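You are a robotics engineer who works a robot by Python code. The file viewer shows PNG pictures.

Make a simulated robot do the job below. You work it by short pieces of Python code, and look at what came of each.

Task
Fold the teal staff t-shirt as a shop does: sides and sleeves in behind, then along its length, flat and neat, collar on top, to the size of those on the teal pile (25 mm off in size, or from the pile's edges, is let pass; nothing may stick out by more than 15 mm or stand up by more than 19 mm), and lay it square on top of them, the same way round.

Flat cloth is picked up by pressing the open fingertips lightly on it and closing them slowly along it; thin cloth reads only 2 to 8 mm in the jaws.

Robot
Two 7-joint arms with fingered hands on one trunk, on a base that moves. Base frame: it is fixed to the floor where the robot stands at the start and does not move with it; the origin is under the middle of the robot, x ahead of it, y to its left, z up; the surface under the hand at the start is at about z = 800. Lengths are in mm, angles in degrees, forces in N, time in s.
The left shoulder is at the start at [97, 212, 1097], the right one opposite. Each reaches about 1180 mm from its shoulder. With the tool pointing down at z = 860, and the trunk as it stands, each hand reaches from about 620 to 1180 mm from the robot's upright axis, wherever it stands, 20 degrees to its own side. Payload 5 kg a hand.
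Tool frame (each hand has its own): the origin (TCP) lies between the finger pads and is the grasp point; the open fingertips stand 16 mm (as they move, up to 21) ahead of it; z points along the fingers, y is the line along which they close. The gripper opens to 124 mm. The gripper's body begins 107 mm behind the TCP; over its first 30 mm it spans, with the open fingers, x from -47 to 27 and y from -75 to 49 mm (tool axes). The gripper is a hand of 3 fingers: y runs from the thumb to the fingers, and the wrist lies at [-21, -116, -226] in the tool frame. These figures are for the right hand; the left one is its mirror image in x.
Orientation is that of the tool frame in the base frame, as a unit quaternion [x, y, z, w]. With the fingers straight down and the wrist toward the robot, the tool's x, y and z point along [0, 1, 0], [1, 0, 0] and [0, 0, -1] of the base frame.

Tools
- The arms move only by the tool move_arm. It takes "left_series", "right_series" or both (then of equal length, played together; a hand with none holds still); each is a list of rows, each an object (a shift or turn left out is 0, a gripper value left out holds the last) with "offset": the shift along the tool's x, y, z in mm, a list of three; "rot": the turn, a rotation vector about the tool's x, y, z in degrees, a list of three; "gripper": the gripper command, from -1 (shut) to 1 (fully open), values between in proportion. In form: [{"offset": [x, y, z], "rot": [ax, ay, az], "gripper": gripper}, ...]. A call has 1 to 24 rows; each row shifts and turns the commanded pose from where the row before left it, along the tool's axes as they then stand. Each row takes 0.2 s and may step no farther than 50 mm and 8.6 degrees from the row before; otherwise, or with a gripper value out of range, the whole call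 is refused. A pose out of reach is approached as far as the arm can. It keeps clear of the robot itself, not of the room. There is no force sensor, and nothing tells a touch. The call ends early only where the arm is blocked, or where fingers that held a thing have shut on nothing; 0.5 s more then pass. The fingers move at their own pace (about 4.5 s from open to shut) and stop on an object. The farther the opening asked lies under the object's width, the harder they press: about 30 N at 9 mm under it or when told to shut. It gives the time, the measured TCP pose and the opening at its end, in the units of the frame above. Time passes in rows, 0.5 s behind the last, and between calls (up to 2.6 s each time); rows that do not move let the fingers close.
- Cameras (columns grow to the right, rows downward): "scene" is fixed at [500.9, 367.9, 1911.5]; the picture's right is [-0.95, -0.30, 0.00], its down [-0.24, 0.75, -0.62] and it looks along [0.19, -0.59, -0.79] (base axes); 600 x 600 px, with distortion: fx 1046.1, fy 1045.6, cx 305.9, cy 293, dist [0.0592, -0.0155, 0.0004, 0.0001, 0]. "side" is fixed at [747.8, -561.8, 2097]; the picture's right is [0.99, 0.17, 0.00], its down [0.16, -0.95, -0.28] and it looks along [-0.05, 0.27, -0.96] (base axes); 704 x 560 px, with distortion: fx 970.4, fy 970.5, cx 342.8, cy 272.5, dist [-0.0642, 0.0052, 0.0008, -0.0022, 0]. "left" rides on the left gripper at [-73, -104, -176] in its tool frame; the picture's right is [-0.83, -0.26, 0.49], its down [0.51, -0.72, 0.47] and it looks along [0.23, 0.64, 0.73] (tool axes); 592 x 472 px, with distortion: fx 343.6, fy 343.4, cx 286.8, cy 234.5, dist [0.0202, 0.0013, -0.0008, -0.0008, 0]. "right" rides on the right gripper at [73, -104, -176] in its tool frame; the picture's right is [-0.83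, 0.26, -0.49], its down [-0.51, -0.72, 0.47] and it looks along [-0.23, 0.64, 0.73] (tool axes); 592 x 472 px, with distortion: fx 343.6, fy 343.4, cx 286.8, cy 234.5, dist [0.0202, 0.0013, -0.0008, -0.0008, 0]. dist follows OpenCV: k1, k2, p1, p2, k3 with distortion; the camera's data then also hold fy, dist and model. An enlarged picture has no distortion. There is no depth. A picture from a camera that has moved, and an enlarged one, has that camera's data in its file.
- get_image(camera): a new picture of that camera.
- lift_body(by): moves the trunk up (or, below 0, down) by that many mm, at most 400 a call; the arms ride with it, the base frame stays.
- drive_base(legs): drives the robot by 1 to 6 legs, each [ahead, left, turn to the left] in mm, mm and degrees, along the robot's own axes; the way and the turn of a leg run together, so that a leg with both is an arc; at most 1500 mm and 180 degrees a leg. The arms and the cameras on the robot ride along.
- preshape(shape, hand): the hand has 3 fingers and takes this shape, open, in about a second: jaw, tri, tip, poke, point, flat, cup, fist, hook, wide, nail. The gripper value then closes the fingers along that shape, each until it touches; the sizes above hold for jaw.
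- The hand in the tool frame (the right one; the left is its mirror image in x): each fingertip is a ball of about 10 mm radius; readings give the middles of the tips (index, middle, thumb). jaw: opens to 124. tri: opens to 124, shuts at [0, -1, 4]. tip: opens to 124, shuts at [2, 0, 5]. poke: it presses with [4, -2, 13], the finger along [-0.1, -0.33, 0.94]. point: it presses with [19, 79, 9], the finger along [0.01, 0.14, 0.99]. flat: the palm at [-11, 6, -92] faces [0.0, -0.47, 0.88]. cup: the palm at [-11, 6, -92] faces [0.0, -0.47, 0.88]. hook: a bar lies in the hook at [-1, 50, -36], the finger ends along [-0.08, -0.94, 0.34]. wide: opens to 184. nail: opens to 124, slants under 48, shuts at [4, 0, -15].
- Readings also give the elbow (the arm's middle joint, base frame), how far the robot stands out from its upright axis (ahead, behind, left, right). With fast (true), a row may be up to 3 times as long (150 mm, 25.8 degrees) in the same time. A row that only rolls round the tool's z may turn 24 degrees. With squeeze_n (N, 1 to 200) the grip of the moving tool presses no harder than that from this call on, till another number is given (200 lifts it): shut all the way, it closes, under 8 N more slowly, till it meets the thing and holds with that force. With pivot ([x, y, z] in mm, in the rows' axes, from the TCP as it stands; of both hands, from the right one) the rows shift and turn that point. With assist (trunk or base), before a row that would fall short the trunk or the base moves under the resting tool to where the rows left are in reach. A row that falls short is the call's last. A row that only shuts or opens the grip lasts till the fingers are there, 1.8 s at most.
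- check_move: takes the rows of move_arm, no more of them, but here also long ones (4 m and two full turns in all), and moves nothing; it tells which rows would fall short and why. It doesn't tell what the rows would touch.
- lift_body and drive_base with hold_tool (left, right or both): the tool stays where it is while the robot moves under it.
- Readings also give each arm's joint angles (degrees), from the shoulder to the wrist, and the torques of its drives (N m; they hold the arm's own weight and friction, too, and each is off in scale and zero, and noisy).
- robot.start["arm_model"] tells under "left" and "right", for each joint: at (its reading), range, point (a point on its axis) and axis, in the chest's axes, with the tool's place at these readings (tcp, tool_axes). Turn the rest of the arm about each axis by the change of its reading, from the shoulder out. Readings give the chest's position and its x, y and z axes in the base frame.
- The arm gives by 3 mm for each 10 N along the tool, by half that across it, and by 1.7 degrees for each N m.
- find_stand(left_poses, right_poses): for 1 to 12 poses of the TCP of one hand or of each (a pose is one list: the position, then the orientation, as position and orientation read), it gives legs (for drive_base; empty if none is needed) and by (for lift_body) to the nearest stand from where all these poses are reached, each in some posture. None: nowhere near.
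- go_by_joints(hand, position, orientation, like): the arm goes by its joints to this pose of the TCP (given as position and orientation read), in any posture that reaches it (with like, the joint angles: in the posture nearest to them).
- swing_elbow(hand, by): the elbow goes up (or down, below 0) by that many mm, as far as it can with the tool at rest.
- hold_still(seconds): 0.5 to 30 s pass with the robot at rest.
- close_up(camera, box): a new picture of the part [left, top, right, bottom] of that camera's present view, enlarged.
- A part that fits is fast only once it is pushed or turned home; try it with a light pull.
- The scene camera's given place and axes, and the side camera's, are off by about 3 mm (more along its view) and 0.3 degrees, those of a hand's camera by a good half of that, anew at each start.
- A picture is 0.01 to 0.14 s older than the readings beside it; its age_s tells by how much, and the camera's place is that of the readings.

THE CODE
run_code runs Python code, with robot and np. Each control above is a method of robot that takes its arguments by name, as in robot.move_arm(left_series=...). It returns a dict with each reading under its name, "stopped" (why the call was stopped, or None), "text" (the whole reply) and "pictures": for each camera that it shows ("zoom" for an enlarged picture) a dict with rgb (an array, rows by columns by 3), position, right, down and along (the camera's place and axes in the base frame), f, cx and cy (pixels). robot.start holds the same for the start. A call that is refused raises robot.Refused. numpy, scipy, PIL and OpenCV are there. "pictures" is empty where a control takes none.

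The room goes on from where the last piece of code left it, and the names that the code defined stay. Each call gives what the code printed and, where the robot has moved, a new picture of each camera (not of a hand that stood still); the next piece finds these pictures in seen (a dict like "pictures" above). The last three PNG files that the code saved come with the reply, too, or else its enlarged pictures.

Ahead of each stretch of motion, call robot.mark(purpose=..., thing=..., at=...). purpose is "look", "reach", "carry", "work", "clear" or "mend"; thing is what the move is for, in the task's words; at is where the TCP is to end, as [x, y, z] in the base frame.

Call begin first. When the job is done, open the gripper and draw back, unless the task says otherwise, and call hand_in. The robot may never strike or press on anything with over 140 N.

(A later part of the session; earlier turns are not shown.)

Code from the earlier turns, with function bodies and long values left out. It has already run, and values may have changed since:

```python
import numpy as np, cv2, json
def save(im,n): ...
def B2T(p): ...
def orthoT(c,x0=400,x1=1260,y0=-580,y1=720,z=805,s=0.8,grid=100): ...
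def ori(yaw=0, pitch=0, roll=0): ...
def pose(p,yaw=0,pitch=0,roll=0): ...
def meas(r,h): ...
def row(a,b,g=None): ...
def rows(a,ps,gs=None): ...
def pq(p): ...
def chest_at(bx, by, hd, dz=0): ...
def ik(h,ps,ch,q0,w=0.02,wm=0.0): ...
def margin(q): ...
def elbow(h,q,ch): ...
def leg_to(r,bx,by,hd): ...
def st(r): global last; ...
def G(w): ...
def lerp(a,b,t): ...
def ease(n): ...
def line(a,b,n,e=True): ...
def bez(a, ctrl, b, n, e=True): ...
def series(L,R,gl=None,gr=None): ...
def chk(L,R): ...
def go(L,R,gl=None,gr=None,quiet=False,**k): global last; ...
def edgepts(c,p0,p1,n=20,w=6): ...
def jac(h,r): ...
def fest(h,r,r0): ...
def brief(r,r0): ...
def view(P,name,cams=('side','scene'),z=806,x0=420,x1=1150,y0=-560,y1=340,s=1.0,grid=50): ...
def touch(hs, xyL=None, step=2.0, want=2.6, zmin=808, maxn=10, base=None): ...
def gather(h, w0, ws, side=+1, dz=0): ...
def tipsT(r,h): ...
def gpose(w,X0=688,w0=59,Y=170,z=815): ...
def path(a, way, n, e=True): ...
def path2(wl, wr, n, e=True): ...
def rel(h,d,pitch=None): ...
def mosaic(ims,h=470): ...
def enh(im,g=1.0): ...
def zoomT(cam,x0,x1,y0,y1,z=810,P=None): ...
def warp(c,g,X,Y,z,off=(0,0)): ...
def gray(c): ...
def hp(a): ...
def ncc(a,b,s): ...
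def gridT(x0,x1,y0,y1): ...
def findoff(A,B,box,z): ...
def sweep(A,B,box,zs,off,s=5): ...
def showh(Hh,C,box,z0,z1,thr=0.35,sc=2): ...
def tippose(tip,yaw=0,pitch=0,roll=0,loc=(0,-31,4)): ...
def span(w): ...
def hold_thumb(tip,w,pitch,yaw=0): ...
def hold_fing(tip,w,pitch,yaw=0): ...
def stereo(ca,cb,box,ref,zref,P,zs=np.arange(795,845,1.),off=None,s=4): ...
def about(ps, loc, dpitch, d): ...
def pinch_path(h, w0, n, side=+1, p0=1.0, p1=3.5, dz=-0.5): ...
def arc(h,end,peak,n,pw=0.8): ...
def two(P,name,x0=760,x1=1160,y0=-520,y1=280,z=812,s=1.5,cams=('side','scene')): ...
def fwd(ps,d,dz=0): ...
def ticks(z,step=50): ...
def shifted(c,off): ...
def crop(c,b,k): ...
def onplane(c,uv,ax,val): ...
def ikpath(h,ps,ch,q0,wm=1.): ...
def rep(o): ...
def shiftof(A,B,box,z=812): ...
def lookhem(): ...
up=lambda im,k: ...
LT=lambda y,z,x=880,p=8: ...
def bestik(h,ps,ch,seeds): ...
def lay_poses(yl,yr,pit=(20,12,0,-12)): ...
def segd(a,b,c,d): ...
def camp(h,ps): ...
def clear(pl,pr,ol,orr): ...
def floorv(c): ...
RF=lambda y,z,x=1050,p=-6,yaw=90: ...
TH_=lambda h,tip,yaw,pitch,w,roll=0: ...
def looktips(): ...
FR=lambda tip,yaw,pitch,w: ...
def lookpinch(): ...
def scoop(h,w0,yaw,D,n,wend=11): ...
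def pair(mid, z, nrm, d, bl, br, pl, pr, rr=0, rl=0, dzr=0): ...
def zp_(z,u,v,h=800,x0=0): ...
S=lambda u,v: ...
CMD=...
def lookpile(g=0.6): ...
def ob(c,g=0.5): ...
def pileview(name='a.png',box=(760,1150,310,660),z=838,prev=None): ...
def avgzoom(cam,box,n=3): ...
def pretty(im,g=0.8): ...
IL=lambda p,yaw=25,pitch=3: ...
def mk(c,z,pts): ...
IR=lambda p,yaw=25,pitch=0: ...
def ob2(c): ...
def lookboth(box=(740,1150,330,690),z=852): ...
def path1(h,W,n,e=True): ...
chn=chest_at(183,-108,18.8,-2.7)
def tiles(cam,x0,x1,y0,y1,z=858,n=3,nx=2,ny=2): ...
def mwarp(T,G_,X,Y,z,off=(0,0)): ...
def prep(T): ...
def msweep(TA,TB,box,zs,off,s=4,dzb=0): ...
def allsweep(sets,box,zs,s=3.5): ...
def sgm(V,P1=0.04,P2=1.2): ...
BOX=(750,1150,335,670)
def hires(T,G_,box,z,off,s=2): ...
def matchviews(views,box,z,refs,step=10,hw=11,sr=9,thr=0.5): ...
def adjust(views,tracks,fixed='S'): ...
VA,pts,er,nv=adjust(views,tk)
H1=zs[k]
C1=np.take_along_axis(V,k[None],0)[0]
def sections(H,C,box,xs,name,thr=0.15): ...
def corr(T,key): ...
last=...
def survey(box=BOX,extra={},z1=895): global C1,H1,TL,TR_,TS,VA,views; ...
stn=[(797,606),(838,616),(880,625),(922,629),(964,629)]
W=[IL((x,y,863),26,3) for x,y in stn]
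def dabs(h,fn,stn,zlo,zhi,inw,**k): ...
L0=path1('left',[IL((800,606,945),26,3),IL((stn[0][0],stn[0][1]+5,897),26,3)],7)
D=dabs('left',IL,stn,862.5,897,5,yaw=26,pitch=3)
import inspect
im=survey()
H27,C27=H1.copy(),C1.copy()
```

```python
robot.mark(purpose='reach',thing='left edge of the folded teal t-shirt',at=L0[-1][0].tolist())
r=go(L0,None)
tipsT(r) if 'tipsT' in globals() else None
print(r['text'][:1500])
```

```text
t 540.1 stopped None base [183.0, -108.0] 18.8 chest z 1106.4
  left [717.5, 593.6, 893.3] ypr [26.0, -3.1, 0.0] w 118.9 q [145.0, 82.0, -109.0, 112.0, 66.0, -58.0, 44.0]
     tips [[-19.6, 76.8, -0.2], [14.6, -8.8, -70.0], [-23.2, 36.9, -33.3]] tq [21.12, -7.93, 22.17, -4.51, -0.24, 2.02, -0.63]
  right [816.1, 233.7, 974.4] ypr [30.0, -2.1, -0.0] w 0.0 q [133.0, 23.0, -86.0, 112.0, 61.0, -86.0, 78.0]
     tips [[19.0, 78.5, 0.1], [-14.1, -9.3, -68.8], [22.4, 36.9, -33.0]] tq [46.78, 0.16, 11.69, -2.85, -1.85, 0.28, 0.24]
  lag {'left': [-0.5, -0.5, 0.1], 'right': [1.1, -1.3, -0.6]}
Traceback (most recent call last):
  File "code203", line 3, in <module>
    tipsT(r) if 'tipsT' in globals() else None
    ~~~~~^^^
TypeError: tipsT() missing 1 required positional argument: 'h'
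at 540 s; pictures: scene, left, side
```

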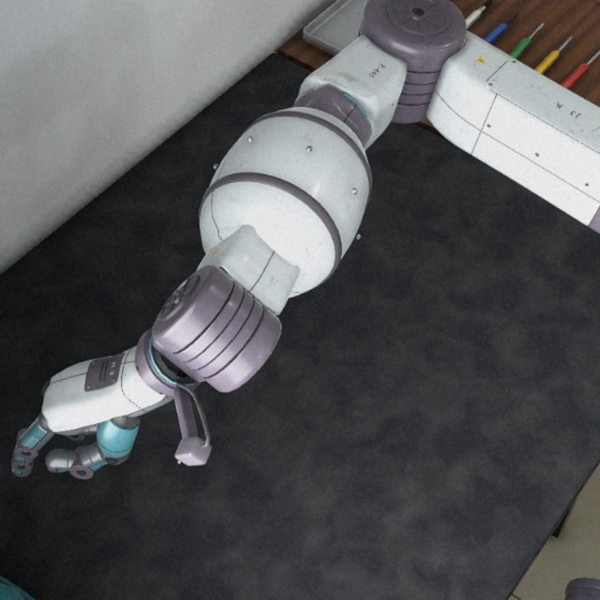

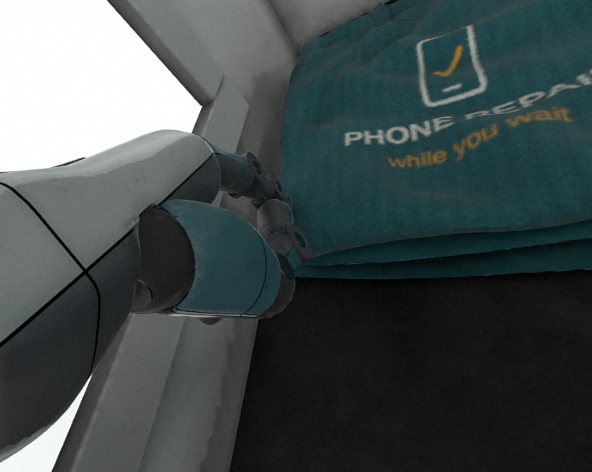

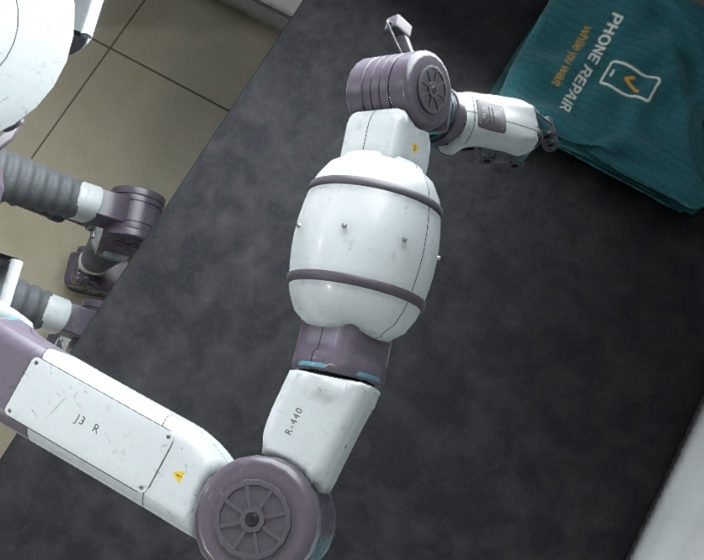

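```python
def itip(p): return B2T(p[0]+p[1]@np.array([-19.4,78.6,0.3]))
print([np.round(itip(p)).tolist() for p in D])
robot.mark(purpose='work',thing='left edge of the folded teal t-shirt (pat flat)',at=D[-1][0].tolist())
r=go(D[:19],None)
print(r['stopped'])
if r['stopped'] is None:
    r=go(D[19:],None)
```

```text
[[797.0, 608.0, 880.0], [797.0, 606.0, 862.0], [797.0, 606.0, 862.0], [797.0, 606.0, 862.0], [797.0, 606.0, 897.0], [818.0, 614.0, 900.0], [838.0, 621.0, 897.0], [838.0, 618.0, 880.0], [838.0, 616.0, 862.0], [838.0, 616.0, 862.0], [838.0, 616.0, 862.0], [838.0, 616.0, 897.0], [859.0, 623.0, 900.0], [880.0, 630.0, 897.0], [880.0, 628.0, 880.0], [880.0, 625.0, 862.0], [880.0, 625.0, 862.0], [880.0, 625.0, 862.0], [880.0, 625.0, 897.0], [901.0, 630.0, 900.0], [922.0, 634.0, 897.0], [922.0, 632.0, 880.0], [922.0, 629.0, 862.0], [922.0, 629.0, 862.0], [922.0, 629.0, 862.0], [922.0, 629.0, 897.0], [943.0, 631.0, 900.0], [964.0, 634.0, 897.0], [964.0, 632.0, 880.0], [964.0, 629.0, 862.0], [964.0, 629.0, 862.0], [964.0, 629.0, 862.0], [964.0, 629.0, 897.0]]
t 545.0 stopped None base [183.0, -108.0] 18.8 chest z 1107.3
  left [799.9, 607.3, 894.1] ypr [26.0, -3.1, 0.0] w 0.0 q [143.0, 72.0, -109.0, 100.0, 68.0, -55.0, 44.0]
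     tips [[-19.5, 76.9, 0.4], [14.6, -8.8, -70.0], [-23.2, 36.9, -33.3]] tq [26.46, -7.58, 22.51, -5.28, 0.1, 1.86, -0.36]
  right [816.3, 233.8, 974.2] ypr [30.0, -2.1, -0.0] w 0.0 q [133.0, 23.0, -86.0, 112.0, 61.0, -86.0, 78.0]
     tips [[19.0, 78.5, 0.1], [-14.1, -9.3, -68.8], [22.4, 36.9, -33.0]] tq [47.27, -0.61, 12.03, -2.54, -1.78, 0.28, 0.35]
  lag {'left': [-1.0, -0.8, 0.9], 'right': [1.3, -1.2, -0.8]}
None
t 548.4 stopped None base [183.0, -108.0] 18.8 chest z 1105.7
  left [883.6, 611.8, 893.5] ypr [26.0, -3.1, 0.0] w 118.9 q [141.0, 62.0, -110.0, 88.0, 72.0, -52.0, 43.0]
     tips [[-19.2, 77.2, 0.4], [14.6, -8.8, -70.0], [-23.2, 36.9, -33.3]] tq [31.6, -7.16, 21.93, -3.9, 0.01, 1.59, -0.36]
  right [816.4, 234.1, 973.9] ypr [30.0, -2.1, -0.0] w 0.0 q [134.0, 23.0, -86.0, 112.0, 61.0, -86.0, 78.0]
     tips [[19.0, 78.5, 0.1], [-14.1, -9.3, -68.8], [22.4, 36.9, -33.0]] tq [47.78, -0.65, 11.94, -2.34, -1.7, 0.29, 0.27]
  lag {'left': [-1.4, -0.2, 0.3], 'right': [1.4, -0.9, -1.1]}
at 548 s; pictures: scene, left, side
```

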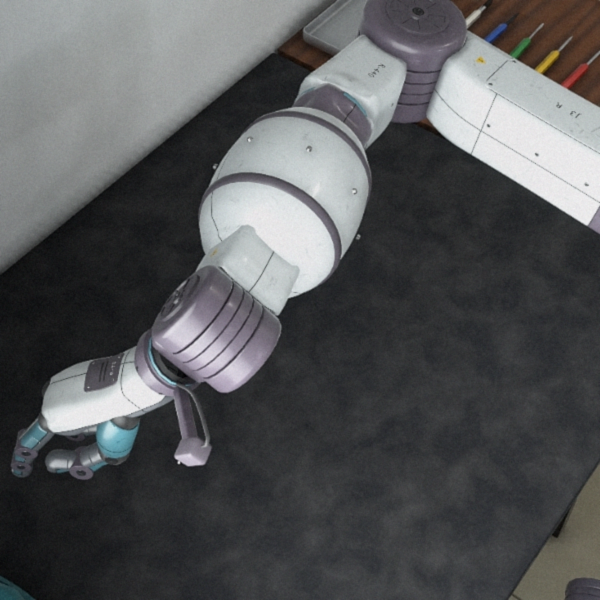

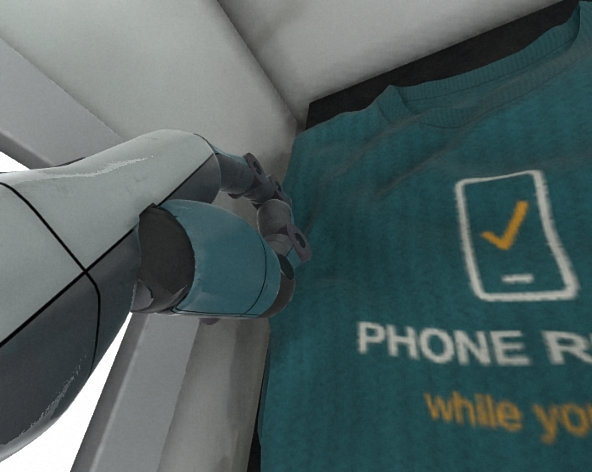

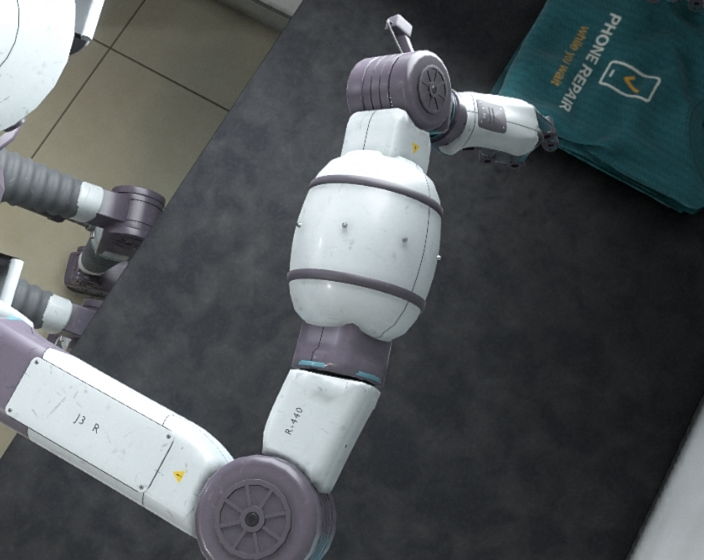

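```python
print(np.round(B2T(CMD['left'][0]),1), np.round(B2T(CMD['right'][0]),1))
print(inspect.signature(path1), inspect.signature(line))
tgt=pose([800,604,985],24,3)
mid=pose([870,610,935],25,3)
Lb=path1('left',[mid,tgt],6)
print([np.round(B2T(p[0])).tolist() for p in Lb])
t=chk(Lb,None)
```

```text
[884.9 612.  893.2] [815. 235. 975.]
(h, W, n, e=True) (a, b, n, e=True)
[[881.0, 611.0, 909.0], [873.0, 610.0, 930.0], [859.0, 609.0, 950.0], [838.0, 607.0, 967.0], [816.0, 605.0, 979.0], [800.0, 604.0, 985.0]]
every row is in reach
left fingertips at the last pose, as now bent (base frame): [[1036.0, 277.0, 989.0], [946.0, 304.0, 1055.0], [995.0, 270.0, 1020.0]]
at 548 s; pictures: scene, side
```

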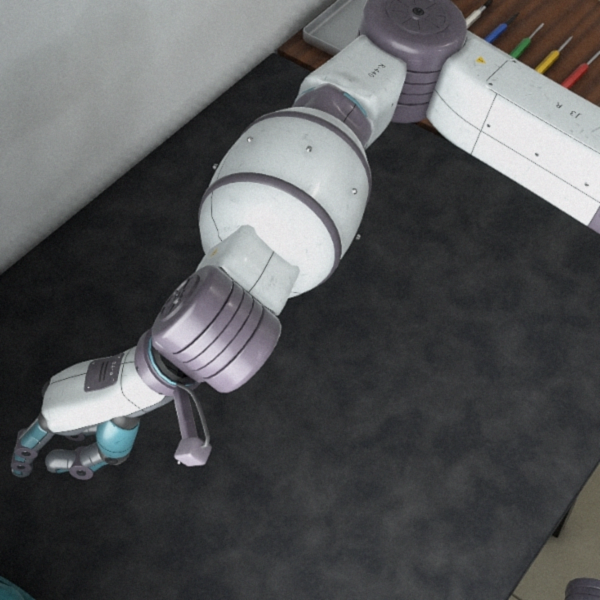

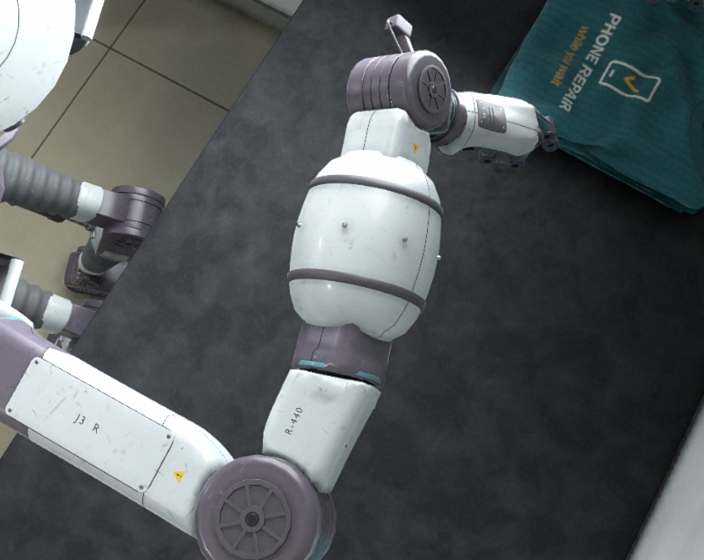

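```python
robot.mark(purpose='clear',thing='folded teal t-shirt',at=Lb[-1][0].tolist())
r=go(Lb,None)
im=survey(); H28,C28=H1.copy(),C1.copy()
P=lookpile()
d=H28-H27; 
save(np.hstack([im,showh(d,np.minimum(C27,C28),BOX,-12,12,0.12,2.2)]),'c.png')
```

```text
t 550.2 stopped None base [183.0, -108.0] 18.8 chest z 1106.1
  left [799.7, 603.3, 985.0] ypr [24.3, -3.1, 0.1] w 118.9 q [149.0, 71.0, -106.0, 99.0, 75.0, -62.0, 38.0]
     tips [[-19.2, 77.2, 0.4], [14.6, -8.8, -70.0], [-23.2, 36.9, -33.3]] tq [26.95, -11.8, 22.09, -4.93, 0.04, 1.8, -0.25]
  right [816.6, 233.7, 974.0] ypr [30.0, -2.1, -0.0] w 0.0 q [134.0, 23.0, -86.0, 112.0, 61.0, -86.0, 78.0]
     tips [[19.0, 78.5, 0.1], [-14.1, -9.3, -68.8], [22.4, 36.9, -33.0]] tq [47.38, -0.7, 11.02, -2.03, -1.84, 0.24, 0.41]
  lag {'left': [-0.3, -0.7, -0.0], 'right': [1.6, -1.3, -1.0]}
S 681 [0. 0. 0.] [0. 0. 0.]
L 619 [-0.1 -2.8 -3.3] [ 0.13  0.38 -0.15]
R 594 [ 1.5 -4.7  0.3] [-0.04 -0.06 -0.32]
res [0.09470129 0.20034405 0.40595136]
at 550 s; pictures: scene, left, side, a.png, b.png, c.png
```

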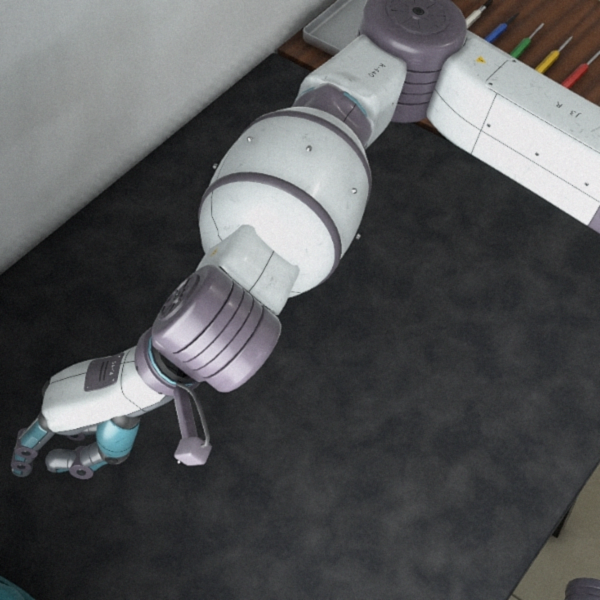

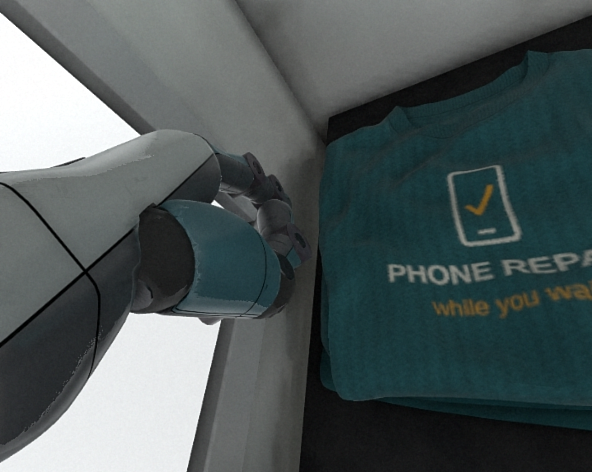

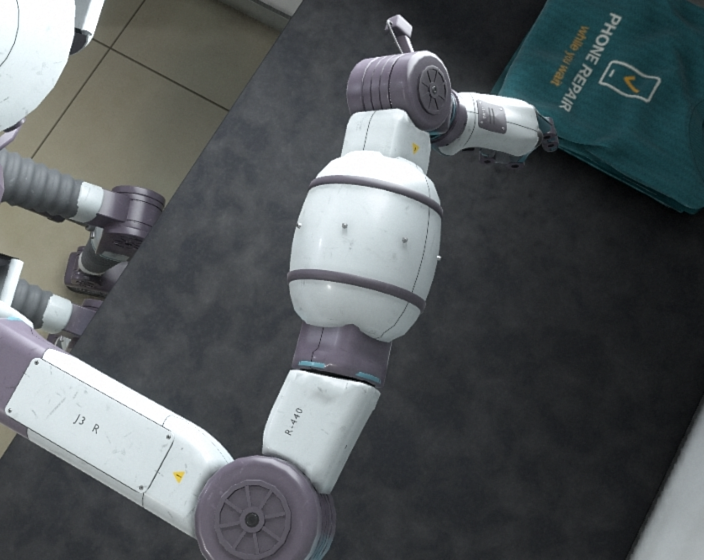

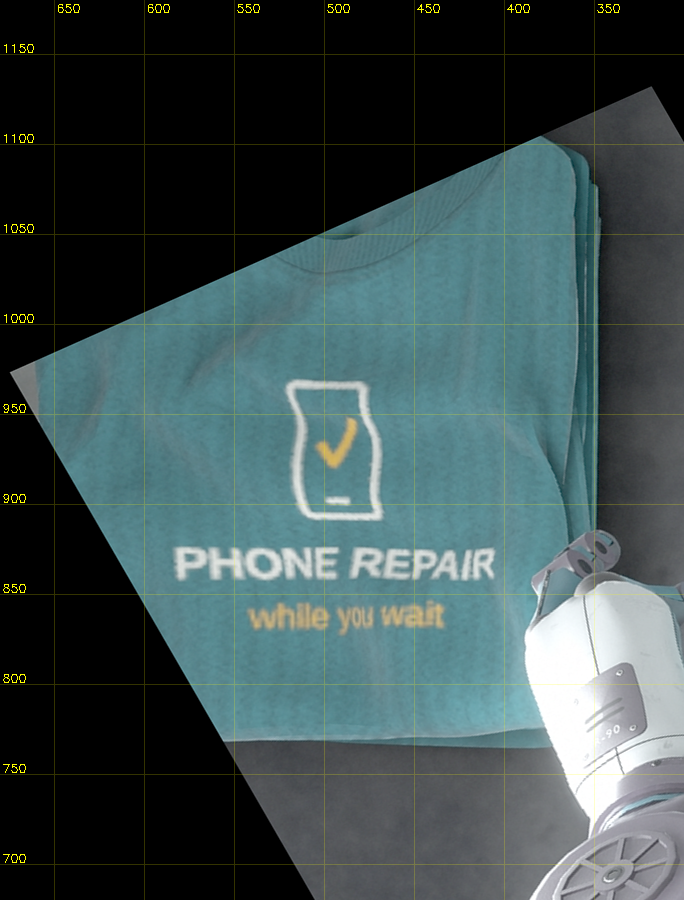

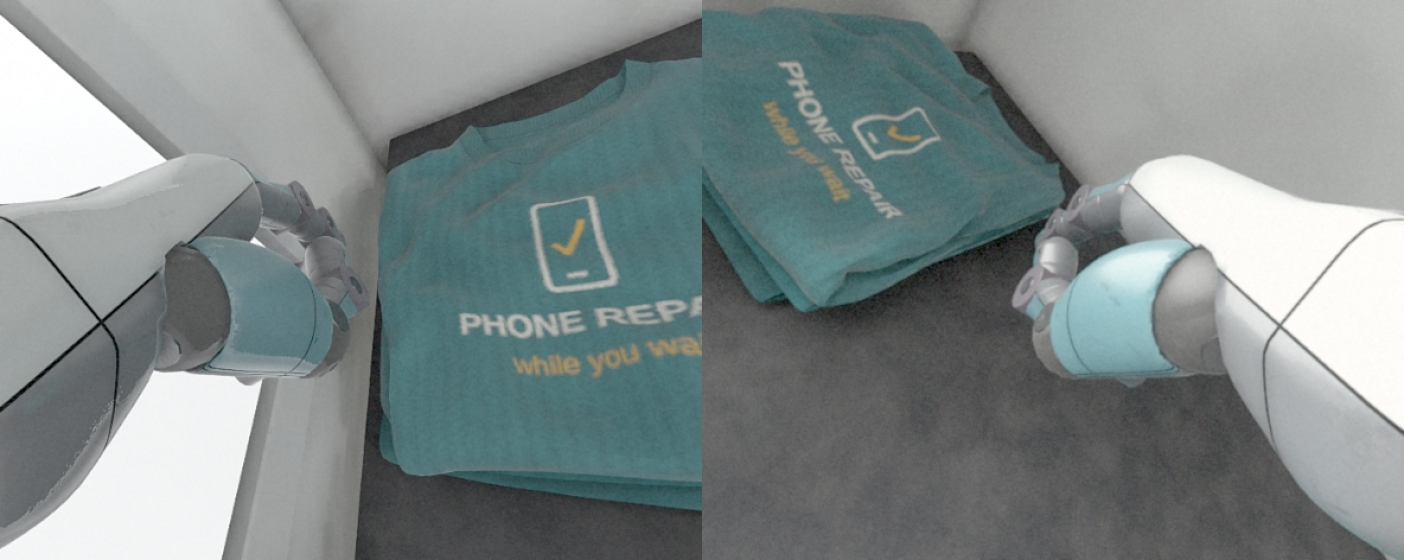

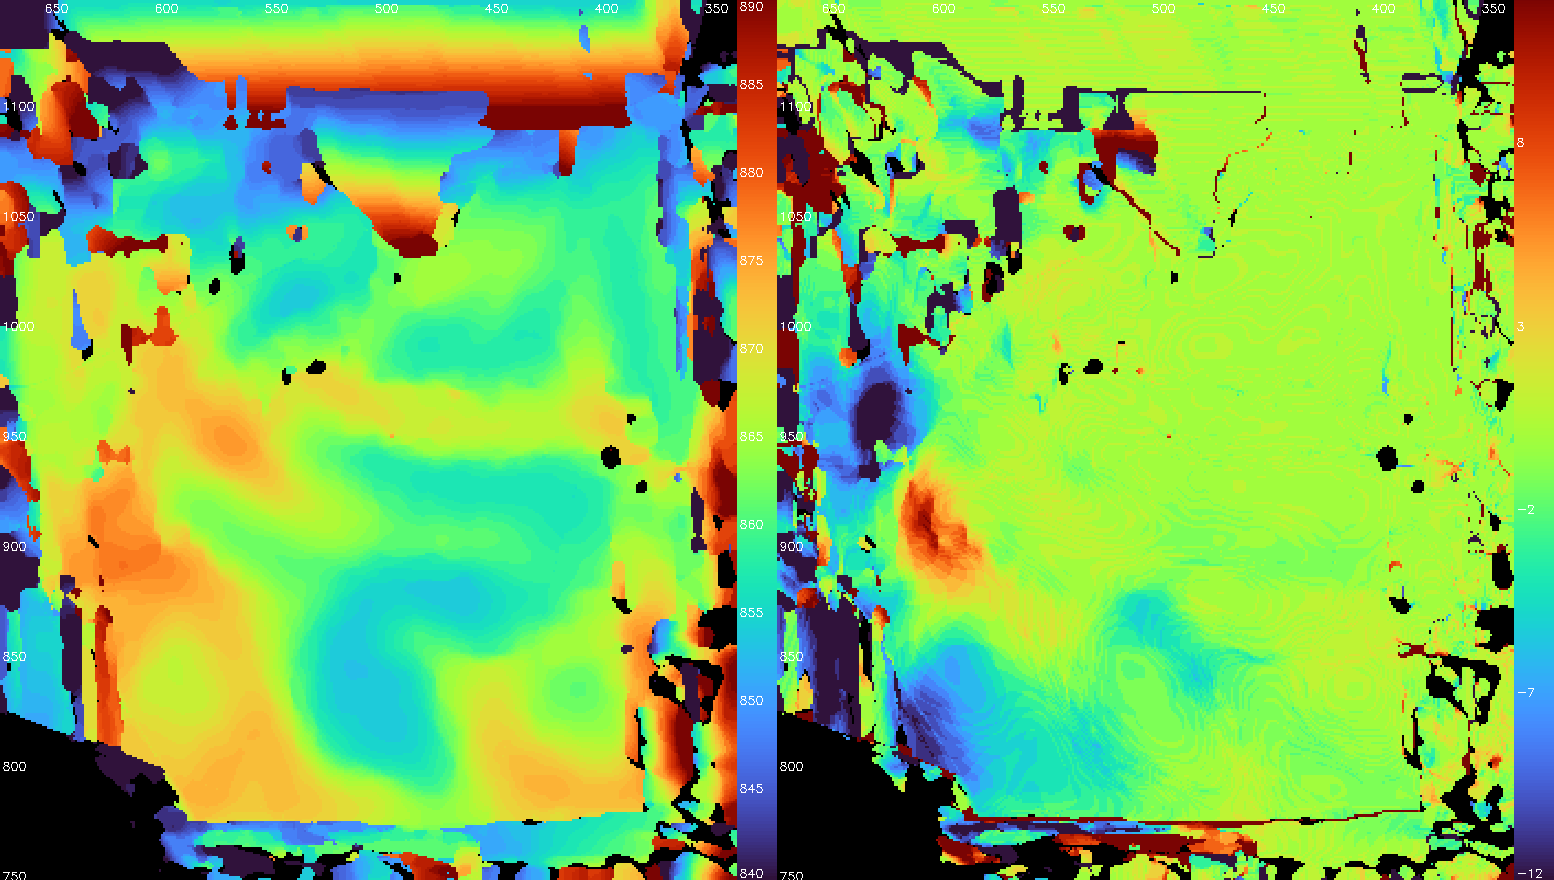

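```python
sections(H28,C28,BOX,[790,815,840,865,890,915,940,965,1000],'a.png')
m=(C28>0.2)
X=BOX[1]-np.arange(H28.shape[0])[:,None]+0*H28; Y=BOX[3]-np.arange(H28.shape[1])[None,:]+0*H28
ins=m&(X>785)&(X<1030)&(Y>385)&(Y<622)
print(np.percentile(H28[ins],[5,25,50,75,90,95,99]))
print({k:(len(v),type(v)) for k,v in VA.items()})
```

```text
[855. 859. 864. 870. 873. 874. 878.]
{'S': (2, <class 'tuple'>), 'L': (2, <class 'tuple'>), 'R': (2, <class 'tuple'>)}
at 550 s; pictures: a.png
```

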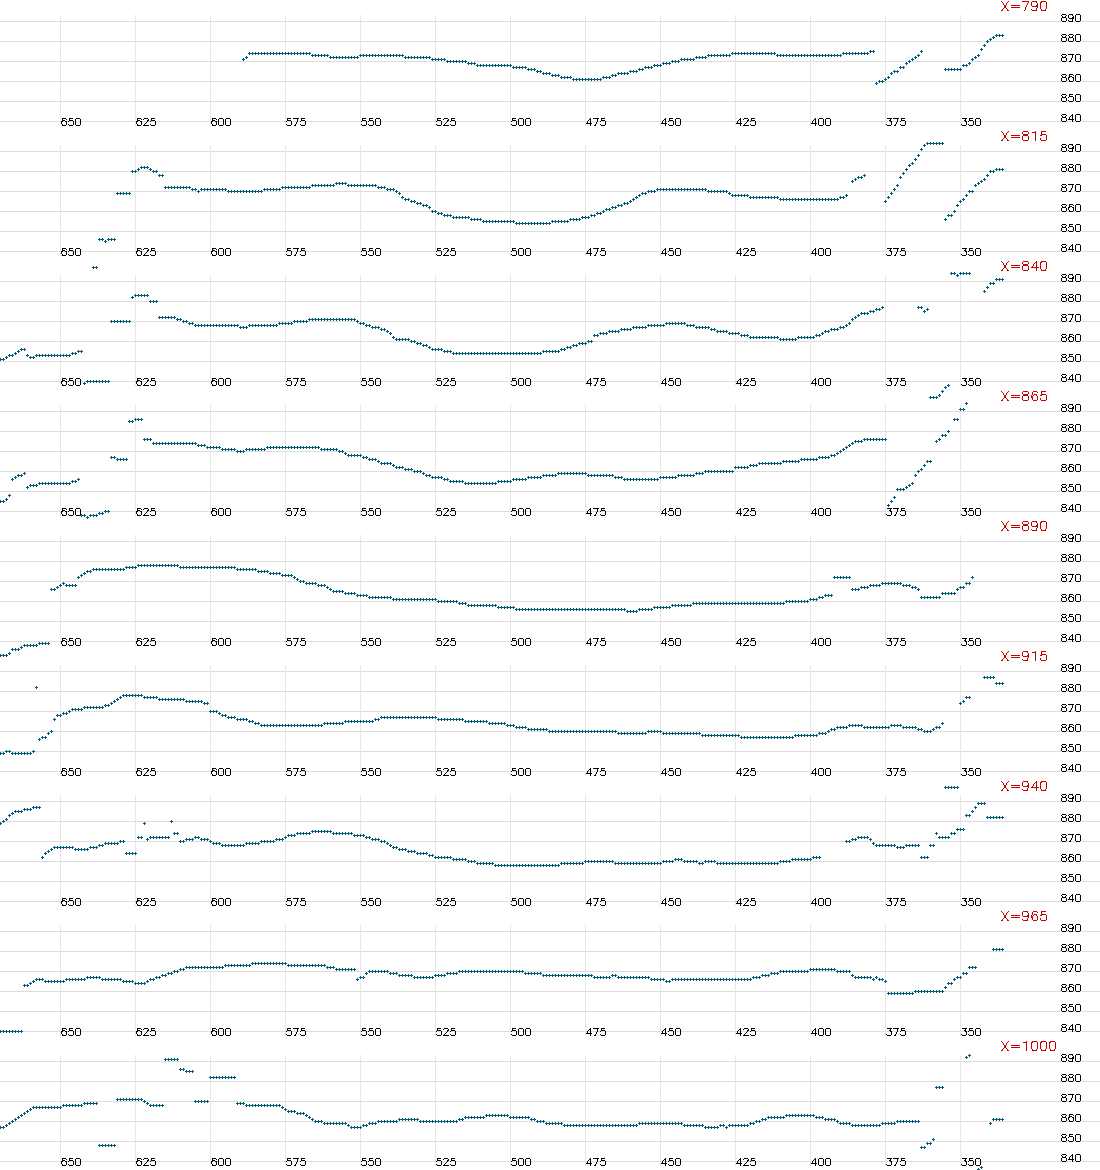

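```python
def compose(T,x0,x1,y0,y1,z,s,grid=25):
    acc=None
    for c in T:
        o=orthoT(dict(c,rgb=c['rgb'].astype(np.float32)),x0,x1,y0,y1,z,s,0)
        w=orthoT(dict(c,rgb=np.ones(c['rgb'].shape,np.float32)),x0,x1,y0,y1,z,s,0); w=(w>0.999).astype(np.float32)
        w=cv2.erode(w,np.ones((5,5),np.uint8))
        acc=(o*w,w) if acc is None else (acc[0]+o*w,acc[1]+w)
    im=pretty(np.clip(acc[0]/np.maximum(acc[1],1),0,255),0.7); H,W=im.shape[:2]; o=im.copy()
    xs=range(int(np.ceil(x0/grid))*grid,int(x1)+1,grid); ys=range(int(np.ceil(y0/grid))*grid,int(y1)+1,grid)
    for x in xs: r_=int((x1-x)*s); cv2.line(o,(0,r_),(W,r_),(255,255,0),1)
    for y in ys: q=int((y1-y)*s); cv2.line(o,(q,0),(q,H),(255,255,0),1)
    im=cv2.addWeighted(im,.85,o,.15,0)
    for x in xs: cv2.putText(im,str(x),(2,int((x1-x)*s)-2),0,.4,(255,255,0),1)
    for y in ys: cv2.putText(im,str(y),(int((y1-y)*s)+2,12),0,.4,(255,255,0),1)
    return im
print(VA['L'][1],VA['R'][1],VA['S'][1])
a=compose(VA['L'][0],750,1150,560,690,860,2.6)
b=compose(VA['R'][0],750,1150,320,440,860,2.6)
c=compose(VA['S'][0],750,1150,320,440,860,2.6)
c2=compose(VA['S'][0],750,1150,560,690,860,2.6)
save(np.hstack([a,c2,c,b]),'a.png')
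save(compose(VA['L'][0],750,1150,340,690,860,2.4),'b.png')
```

```text
(0, 0) (0, 0) (0, 0)
at 550 s; pictures: a.png, b.png
```

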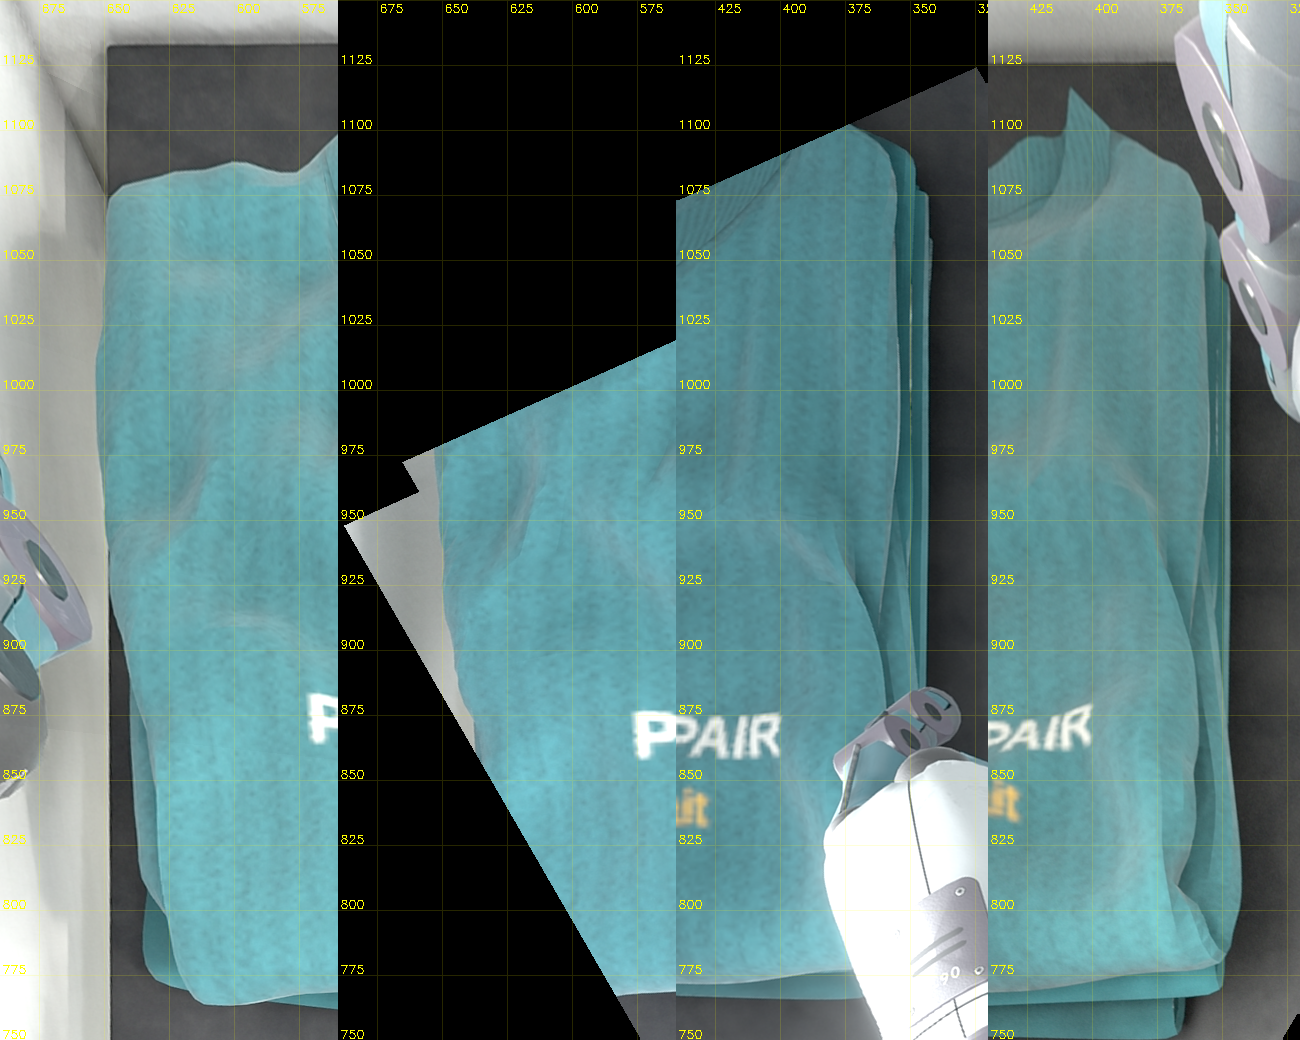

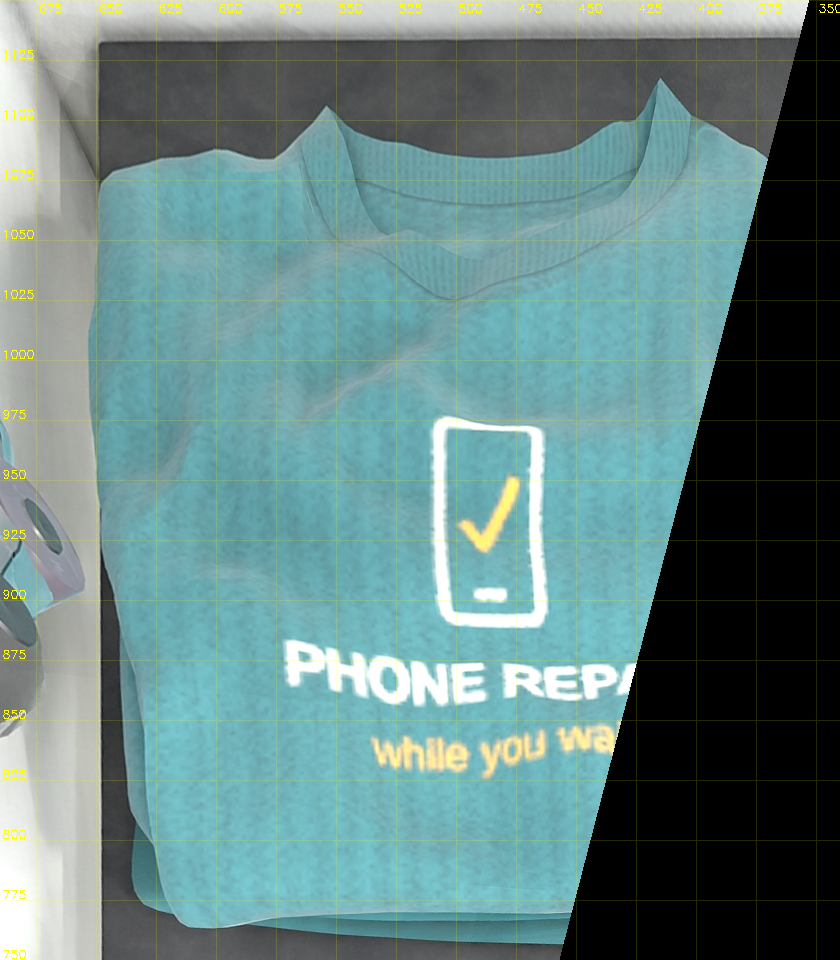

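```python
for yaw,pit,rol in ((26,3,0),(40,3,15),(40,3,-15),(45,8,-20),(45,8,20)):
    p=tippose([1005,669,860],yaw,pit,rol,(-19.4,78.6,0.3))
    f=lambda v:np.round(B2T(p[0]+p[1]@np.array(v,float))).tolist()
    print(yaw,pit,rol,'tcp',f([0,0,0]),'knuckle',f([37,60,-60]),f([37,30,-40]),f([37,60,-110]),'palm',f([47,49,-120]),'thumb',f([-23,37,-33]),'wrist',f([21,-116,-226]))
```

```text
26 3 0 tcp [926.0, 652.0, 856.0] knuckle [961.0, 710.0, 919.0] [935.0, 697.0, 898.0] [958.0, 709.0, 969.0] palm [944.0, 713.0, 979.0] thumb [968.0, 647.0, 891.0] wrist [802.0, 615.0, 1076.0]
40 3 15 tcp [933.0, 633.0, 861.0] knuckle [963.0, 684.0, 932.0] [937.0, 670.0, 911.0] [969.0, 673.0, 980.0] palm [956.0, 671.0, 992.0] thumb [980.0, 632.0, 889.0] wrist [860.0, 521.0, 1079.0]
40 3 -15 tcp [933.0, 633.0, 851.0] knuckle [944.0, 709.0, 903.0] [925.0, 687.0, 882.0] [934.0, 718.0, 951.0] palm [917.0, 720.0, 957.0] thumb [969.0, 645.0, 891.0] wrist [785.0, 612.0, 1058.0]
45 8 -20 tcp [938.0, 628.0, 843.0] knuckle [936.0, 704.0, 894.0] [922.0, 680.0, 872.0] [920.0, 712.0, 941.0] palm [902.0, 713.0, 945.0] thumb [967.0, 642.0, 886.0] wrist [768.0, 595.0, 1030.0]
45 8 20 tcp [936.0, 626.0, 856.0] knuckle [962.0, 671.0, 933.0] [938.0, 657.0, 910.0] [969.0, 655.0, 979.0] palm [956.0, 650.0, 990.0] thumb [983.0, 626.0, 884.0] wrist [874.0, 483.0, 1057.0]
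at 550 s; pictures: none, as the robot has not moved
```

```python
IN=lambda p,yaw=40,pit=3,rol=20: tippose(p,yaw,pit,rol,(-19.4,78.0,0.3))
print([k for k in last if 'chest' in k or 'joint' in k or 'elbow' in k])
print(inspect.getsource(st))
try: print(type(chn), np.round(chn[0]))
except Exception as e: print(e)
for yaw,pit,rol in ((40,3,20),(35,3,22),(35,10,22),(30,5,25)):
    print(yaw,pit,rol)
    p=IN([1005,669,860],yaw,pit,rol); f=lambda v:np.round(B2T(p[0]+p[1]@np.array(v,float))).tolist()
    print('  knuckle',f([37,60,-60]),f([37,30,-40]),f([37,60,-110]),'palm',f([47,49,-120]),'thumb',f([-23,37,-33]),'cam',f([-73,-104,-176]))
    ps=line(CMD['left'],IN([950,664,895],yaw,pit,rol),6)+[IN([950,669,860],yaw,pit,rol),IN([1005,669,860],yaw,pit,rol),IN([1060,669,860],yaw,pit,rol)]
    o=ikpath('left',ps,chn,last['left_joint angles']); rep(o[5:])
```

```text
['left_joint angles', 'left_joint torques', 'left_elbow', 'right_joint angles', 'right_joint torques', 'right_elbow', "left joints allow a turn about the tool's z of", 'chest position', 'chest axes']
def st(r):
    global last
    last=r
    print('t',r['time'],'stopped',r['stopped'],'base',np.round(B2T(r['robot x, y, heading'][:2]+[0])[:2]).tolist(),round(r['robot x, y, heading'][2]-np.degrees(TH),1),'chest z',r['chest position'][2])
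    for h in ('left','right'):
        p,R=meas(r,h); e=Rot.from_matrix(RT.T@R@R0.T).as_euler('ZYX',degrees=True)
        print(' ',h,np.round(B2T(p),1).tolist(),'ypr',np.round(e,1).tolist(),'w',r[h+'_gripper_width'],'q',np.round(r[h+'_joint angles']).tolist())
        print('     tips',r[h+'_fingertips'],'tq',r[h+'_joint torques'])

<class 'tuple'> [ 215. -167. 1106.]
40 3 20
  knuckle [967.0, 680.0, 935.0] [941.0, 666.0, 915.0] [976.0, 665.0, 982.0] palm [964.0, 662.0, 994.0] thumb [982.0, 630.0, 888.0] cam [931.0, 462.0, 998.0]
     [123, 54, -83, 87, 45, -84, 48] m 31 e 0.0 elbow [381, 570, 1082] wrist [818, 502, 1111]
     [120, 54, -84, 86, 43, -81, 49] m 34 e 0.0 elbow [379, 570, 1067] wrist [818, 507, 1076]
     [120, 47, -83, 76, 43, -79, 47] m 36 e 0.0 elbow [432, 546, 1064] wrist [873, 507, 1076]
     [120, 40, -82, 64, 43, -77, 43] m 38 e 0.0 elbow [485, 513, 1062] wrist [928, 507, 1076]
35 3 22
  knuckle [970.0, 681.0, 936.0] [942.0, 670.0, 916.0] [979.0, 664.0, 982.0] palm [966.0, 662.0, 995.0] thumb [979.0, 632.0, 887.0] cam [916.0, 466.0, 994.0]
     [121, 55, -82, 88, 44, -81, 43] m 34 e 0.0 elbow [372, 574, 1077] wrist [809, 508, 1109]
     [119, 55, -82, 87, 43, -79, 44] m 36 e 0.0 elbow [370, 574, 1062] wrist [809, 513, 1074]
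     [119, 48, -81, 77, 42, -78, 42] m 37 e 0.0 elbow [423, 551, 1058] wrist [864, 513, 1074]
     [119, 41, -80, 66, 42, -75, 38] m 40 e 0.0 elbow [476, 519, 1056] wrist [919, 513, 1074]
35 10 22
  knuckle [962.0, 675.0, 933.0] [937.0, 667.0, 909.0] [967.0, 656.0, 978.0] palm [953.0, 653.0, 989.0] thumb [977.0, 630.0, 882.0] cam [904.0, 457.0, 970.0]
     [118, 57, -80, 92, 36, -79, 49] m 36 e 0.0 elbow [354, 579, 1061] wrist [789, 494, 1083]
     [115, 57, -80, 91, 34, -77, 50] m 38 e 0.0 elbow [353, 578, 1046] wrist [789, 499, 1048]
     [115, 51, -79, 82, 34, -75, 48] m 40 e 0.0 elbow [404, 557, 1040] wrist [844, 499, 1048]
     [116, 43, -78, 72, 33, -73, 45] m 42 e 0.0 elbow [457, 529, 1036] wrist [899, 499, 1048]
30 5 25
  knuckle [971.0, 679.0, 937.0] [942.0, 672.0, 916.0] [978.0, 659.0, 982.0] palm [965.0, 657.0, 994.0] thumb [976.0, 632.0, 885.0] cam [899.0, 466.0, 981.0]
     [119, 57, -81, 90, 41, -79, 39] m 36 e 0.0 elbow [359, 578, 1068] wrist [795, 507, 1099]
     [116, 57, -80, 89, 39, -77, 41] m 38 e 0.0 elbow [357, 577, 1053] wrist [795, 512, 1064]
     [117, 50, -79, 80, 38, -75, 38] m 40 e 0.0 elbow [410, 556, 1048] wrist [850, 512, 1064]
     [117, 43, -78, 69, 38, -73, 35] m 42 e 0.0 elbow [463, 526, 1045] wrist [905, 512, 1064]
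at 550 s; pictures: none, as the robot has not moved
```

```python
IN=lambda p,yaw=41,pit=0,rol=20: tippose(p,yaw,pit,rol,(-19.4,78.0,0.3))
p=IN([1005,669,860]); f=lambda v:np.round(B2T(p[0]+p[1]@np.array(v,float))).tolist()
print('  knuckle',f([37,60,-60]),f([37,30,-40]),f([37,60,-110]),'palm',f([47,49,-120]),'thumb',f([-23,37,-33]))
L1=path1('left',[IN([975,648,935],35,1,14),IN([1005,665,895]),IN([1005,669,876])],9)
print([np.round(itip(p)).tolist() for p in L1])
t=chk(L1,None)
if 'every row' in t:
    robot.mark(purpose='reach',thing='left edge of the folded teal t-shirt',at=L1[-1][0].tolist())
    r=go(L1,None); r0=r; print(tipsT(r,'left'), np.round(B2T(r['left_elbow'])))
    z=robot.close_up(camera='left',box=[200,110,420,330])['pictures']['zoom']; save(pretty(z['rgb']),'a.png')
    z=robot.close_up(camera='right',box=[0,0,260,200])['pictures']['zoom']; save(pretty(z['rgb']),'b.png')
```

```text
knuckle [970.0, 682.0, 936.0] [943.0, 667.0, 917.0] [981.0, 669.0, 983.0] palm [969.0, 666.0, 996.0] thumb [984.0, 631.0, 890.0]
[[893.0, 621.0, 985.0], [910.0, 626.0, 978.0], [930.0, 631.0, 968.0], [951.0, 638.0, 954.0], [970.0, 646.0, 940.0], [989.0, 655.0, 923.0], [1003.0, 663.0, 905.0], [1006.0, 666.0, 889.0], [1005.0, 669.0, 876.0]]
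every row is in reach
left fingertips at the last pose, as now bent (base frame): [[1172.0, 281.0, 877.0], [1090.0, 258.0, 954.0], [1140.0, 253.0, 906.0]]
t 552.5 stopped None base [183.0, -108.0] 18.8 chest z 1107.8
  left [933.2, 631.5, 882.7] ypr [40.9, 0.1, 20.0] w 118.9 q [140.0, 44.0, -114.0, 74.0, 62.0, -71.0, 53.0]
     tips [[-19.2, 77.2, 0.4], [14.6, -8.8, -70.0], [-23.2, 36.9, -33.3]] tq [42.5, -4.22, 19.23, -6.54, -0.64, 0.97, -0.25]
  right [816.2, 233.9, 974.0] ypr [30.0, -2.1, -0.0] w 0.0 q [133.0, 23.0, -86.0, 112.0, 61.0, -86.0, 78.0]
     tips [[19.0, 78.5, 0.1], [-14.1, -9.3, -68.8], [22.4, 36.9, -33.0]] tq [47.06, 0.48, 12.43, -1.62, -1.69, 0.35, 0.34]
  lag {'left': [-1.0, -0.0, -0.2], 'right': [1.2, -1.1, -1.0]}
[[1003.3  668.5  875.7]
 [ 933.3  618.1  953.5]
 [ 982.9  630.6  906. ]] [ 446.  534. 1173.]
at 552 s; pictures: scene, left, side, a.png, b.png
```

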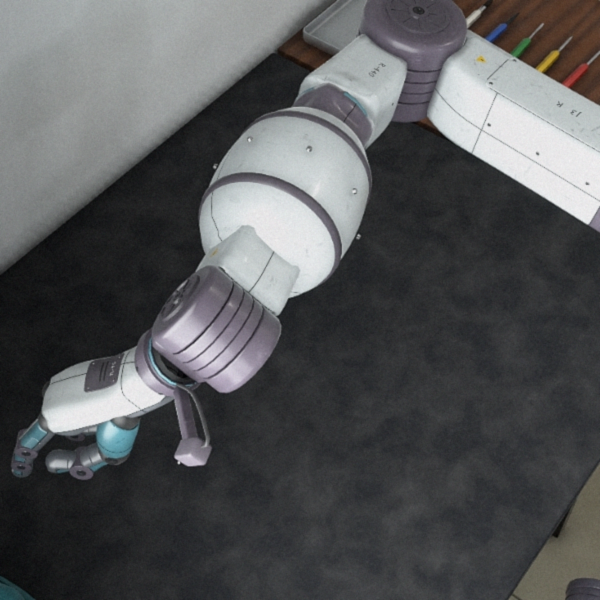

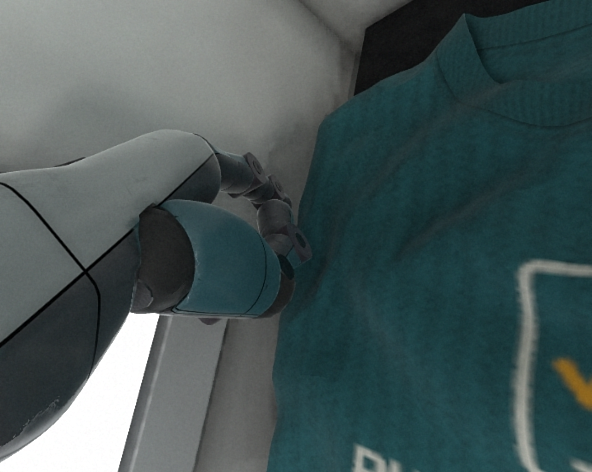

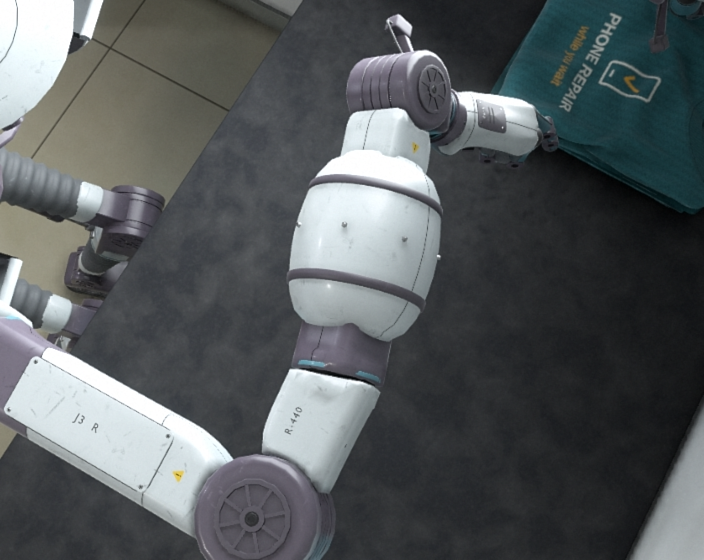

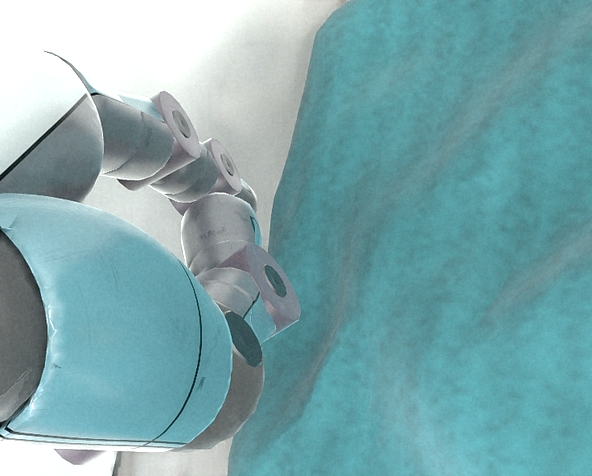

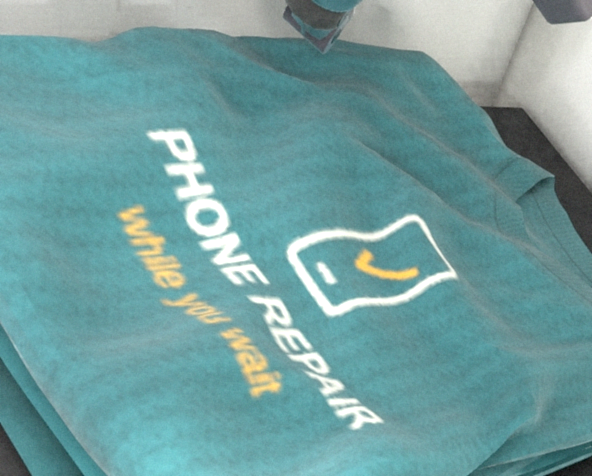

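```python
zl=robot.close_up(camera='left',box=[260,200,340,280])['pictures']['zoom']
zr=robot.close_up(camera='right',box=[100,0,180,60])['pictures']['zoom']
def gridpx(c):
    im=pretty(c['rgb']).copy()
    for u in range(0,im.shape[1],50): cv2.line(im,(u,0),(u,6),(255,0,0),1); cv2.putText(im,str(u),(u,16),0,.35,(255,0,0),1)
    for v in range(0,im.shape[0],50): cv2.line(im,(0,v),(6,v),(255,0,0),1); cv2.putText(im,str(v),(8,v),0,.35,(255,0,0),1)
    return im
save(gridpx(zl),'a.png'); save(gridpx(zr),'b.png')
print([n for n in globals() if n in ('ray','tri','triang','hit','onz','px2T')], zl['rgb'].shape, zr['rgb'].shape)
```

```text
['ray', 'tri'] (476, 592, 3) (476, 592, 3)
at 552 s; pictures: a.png, b.png
```

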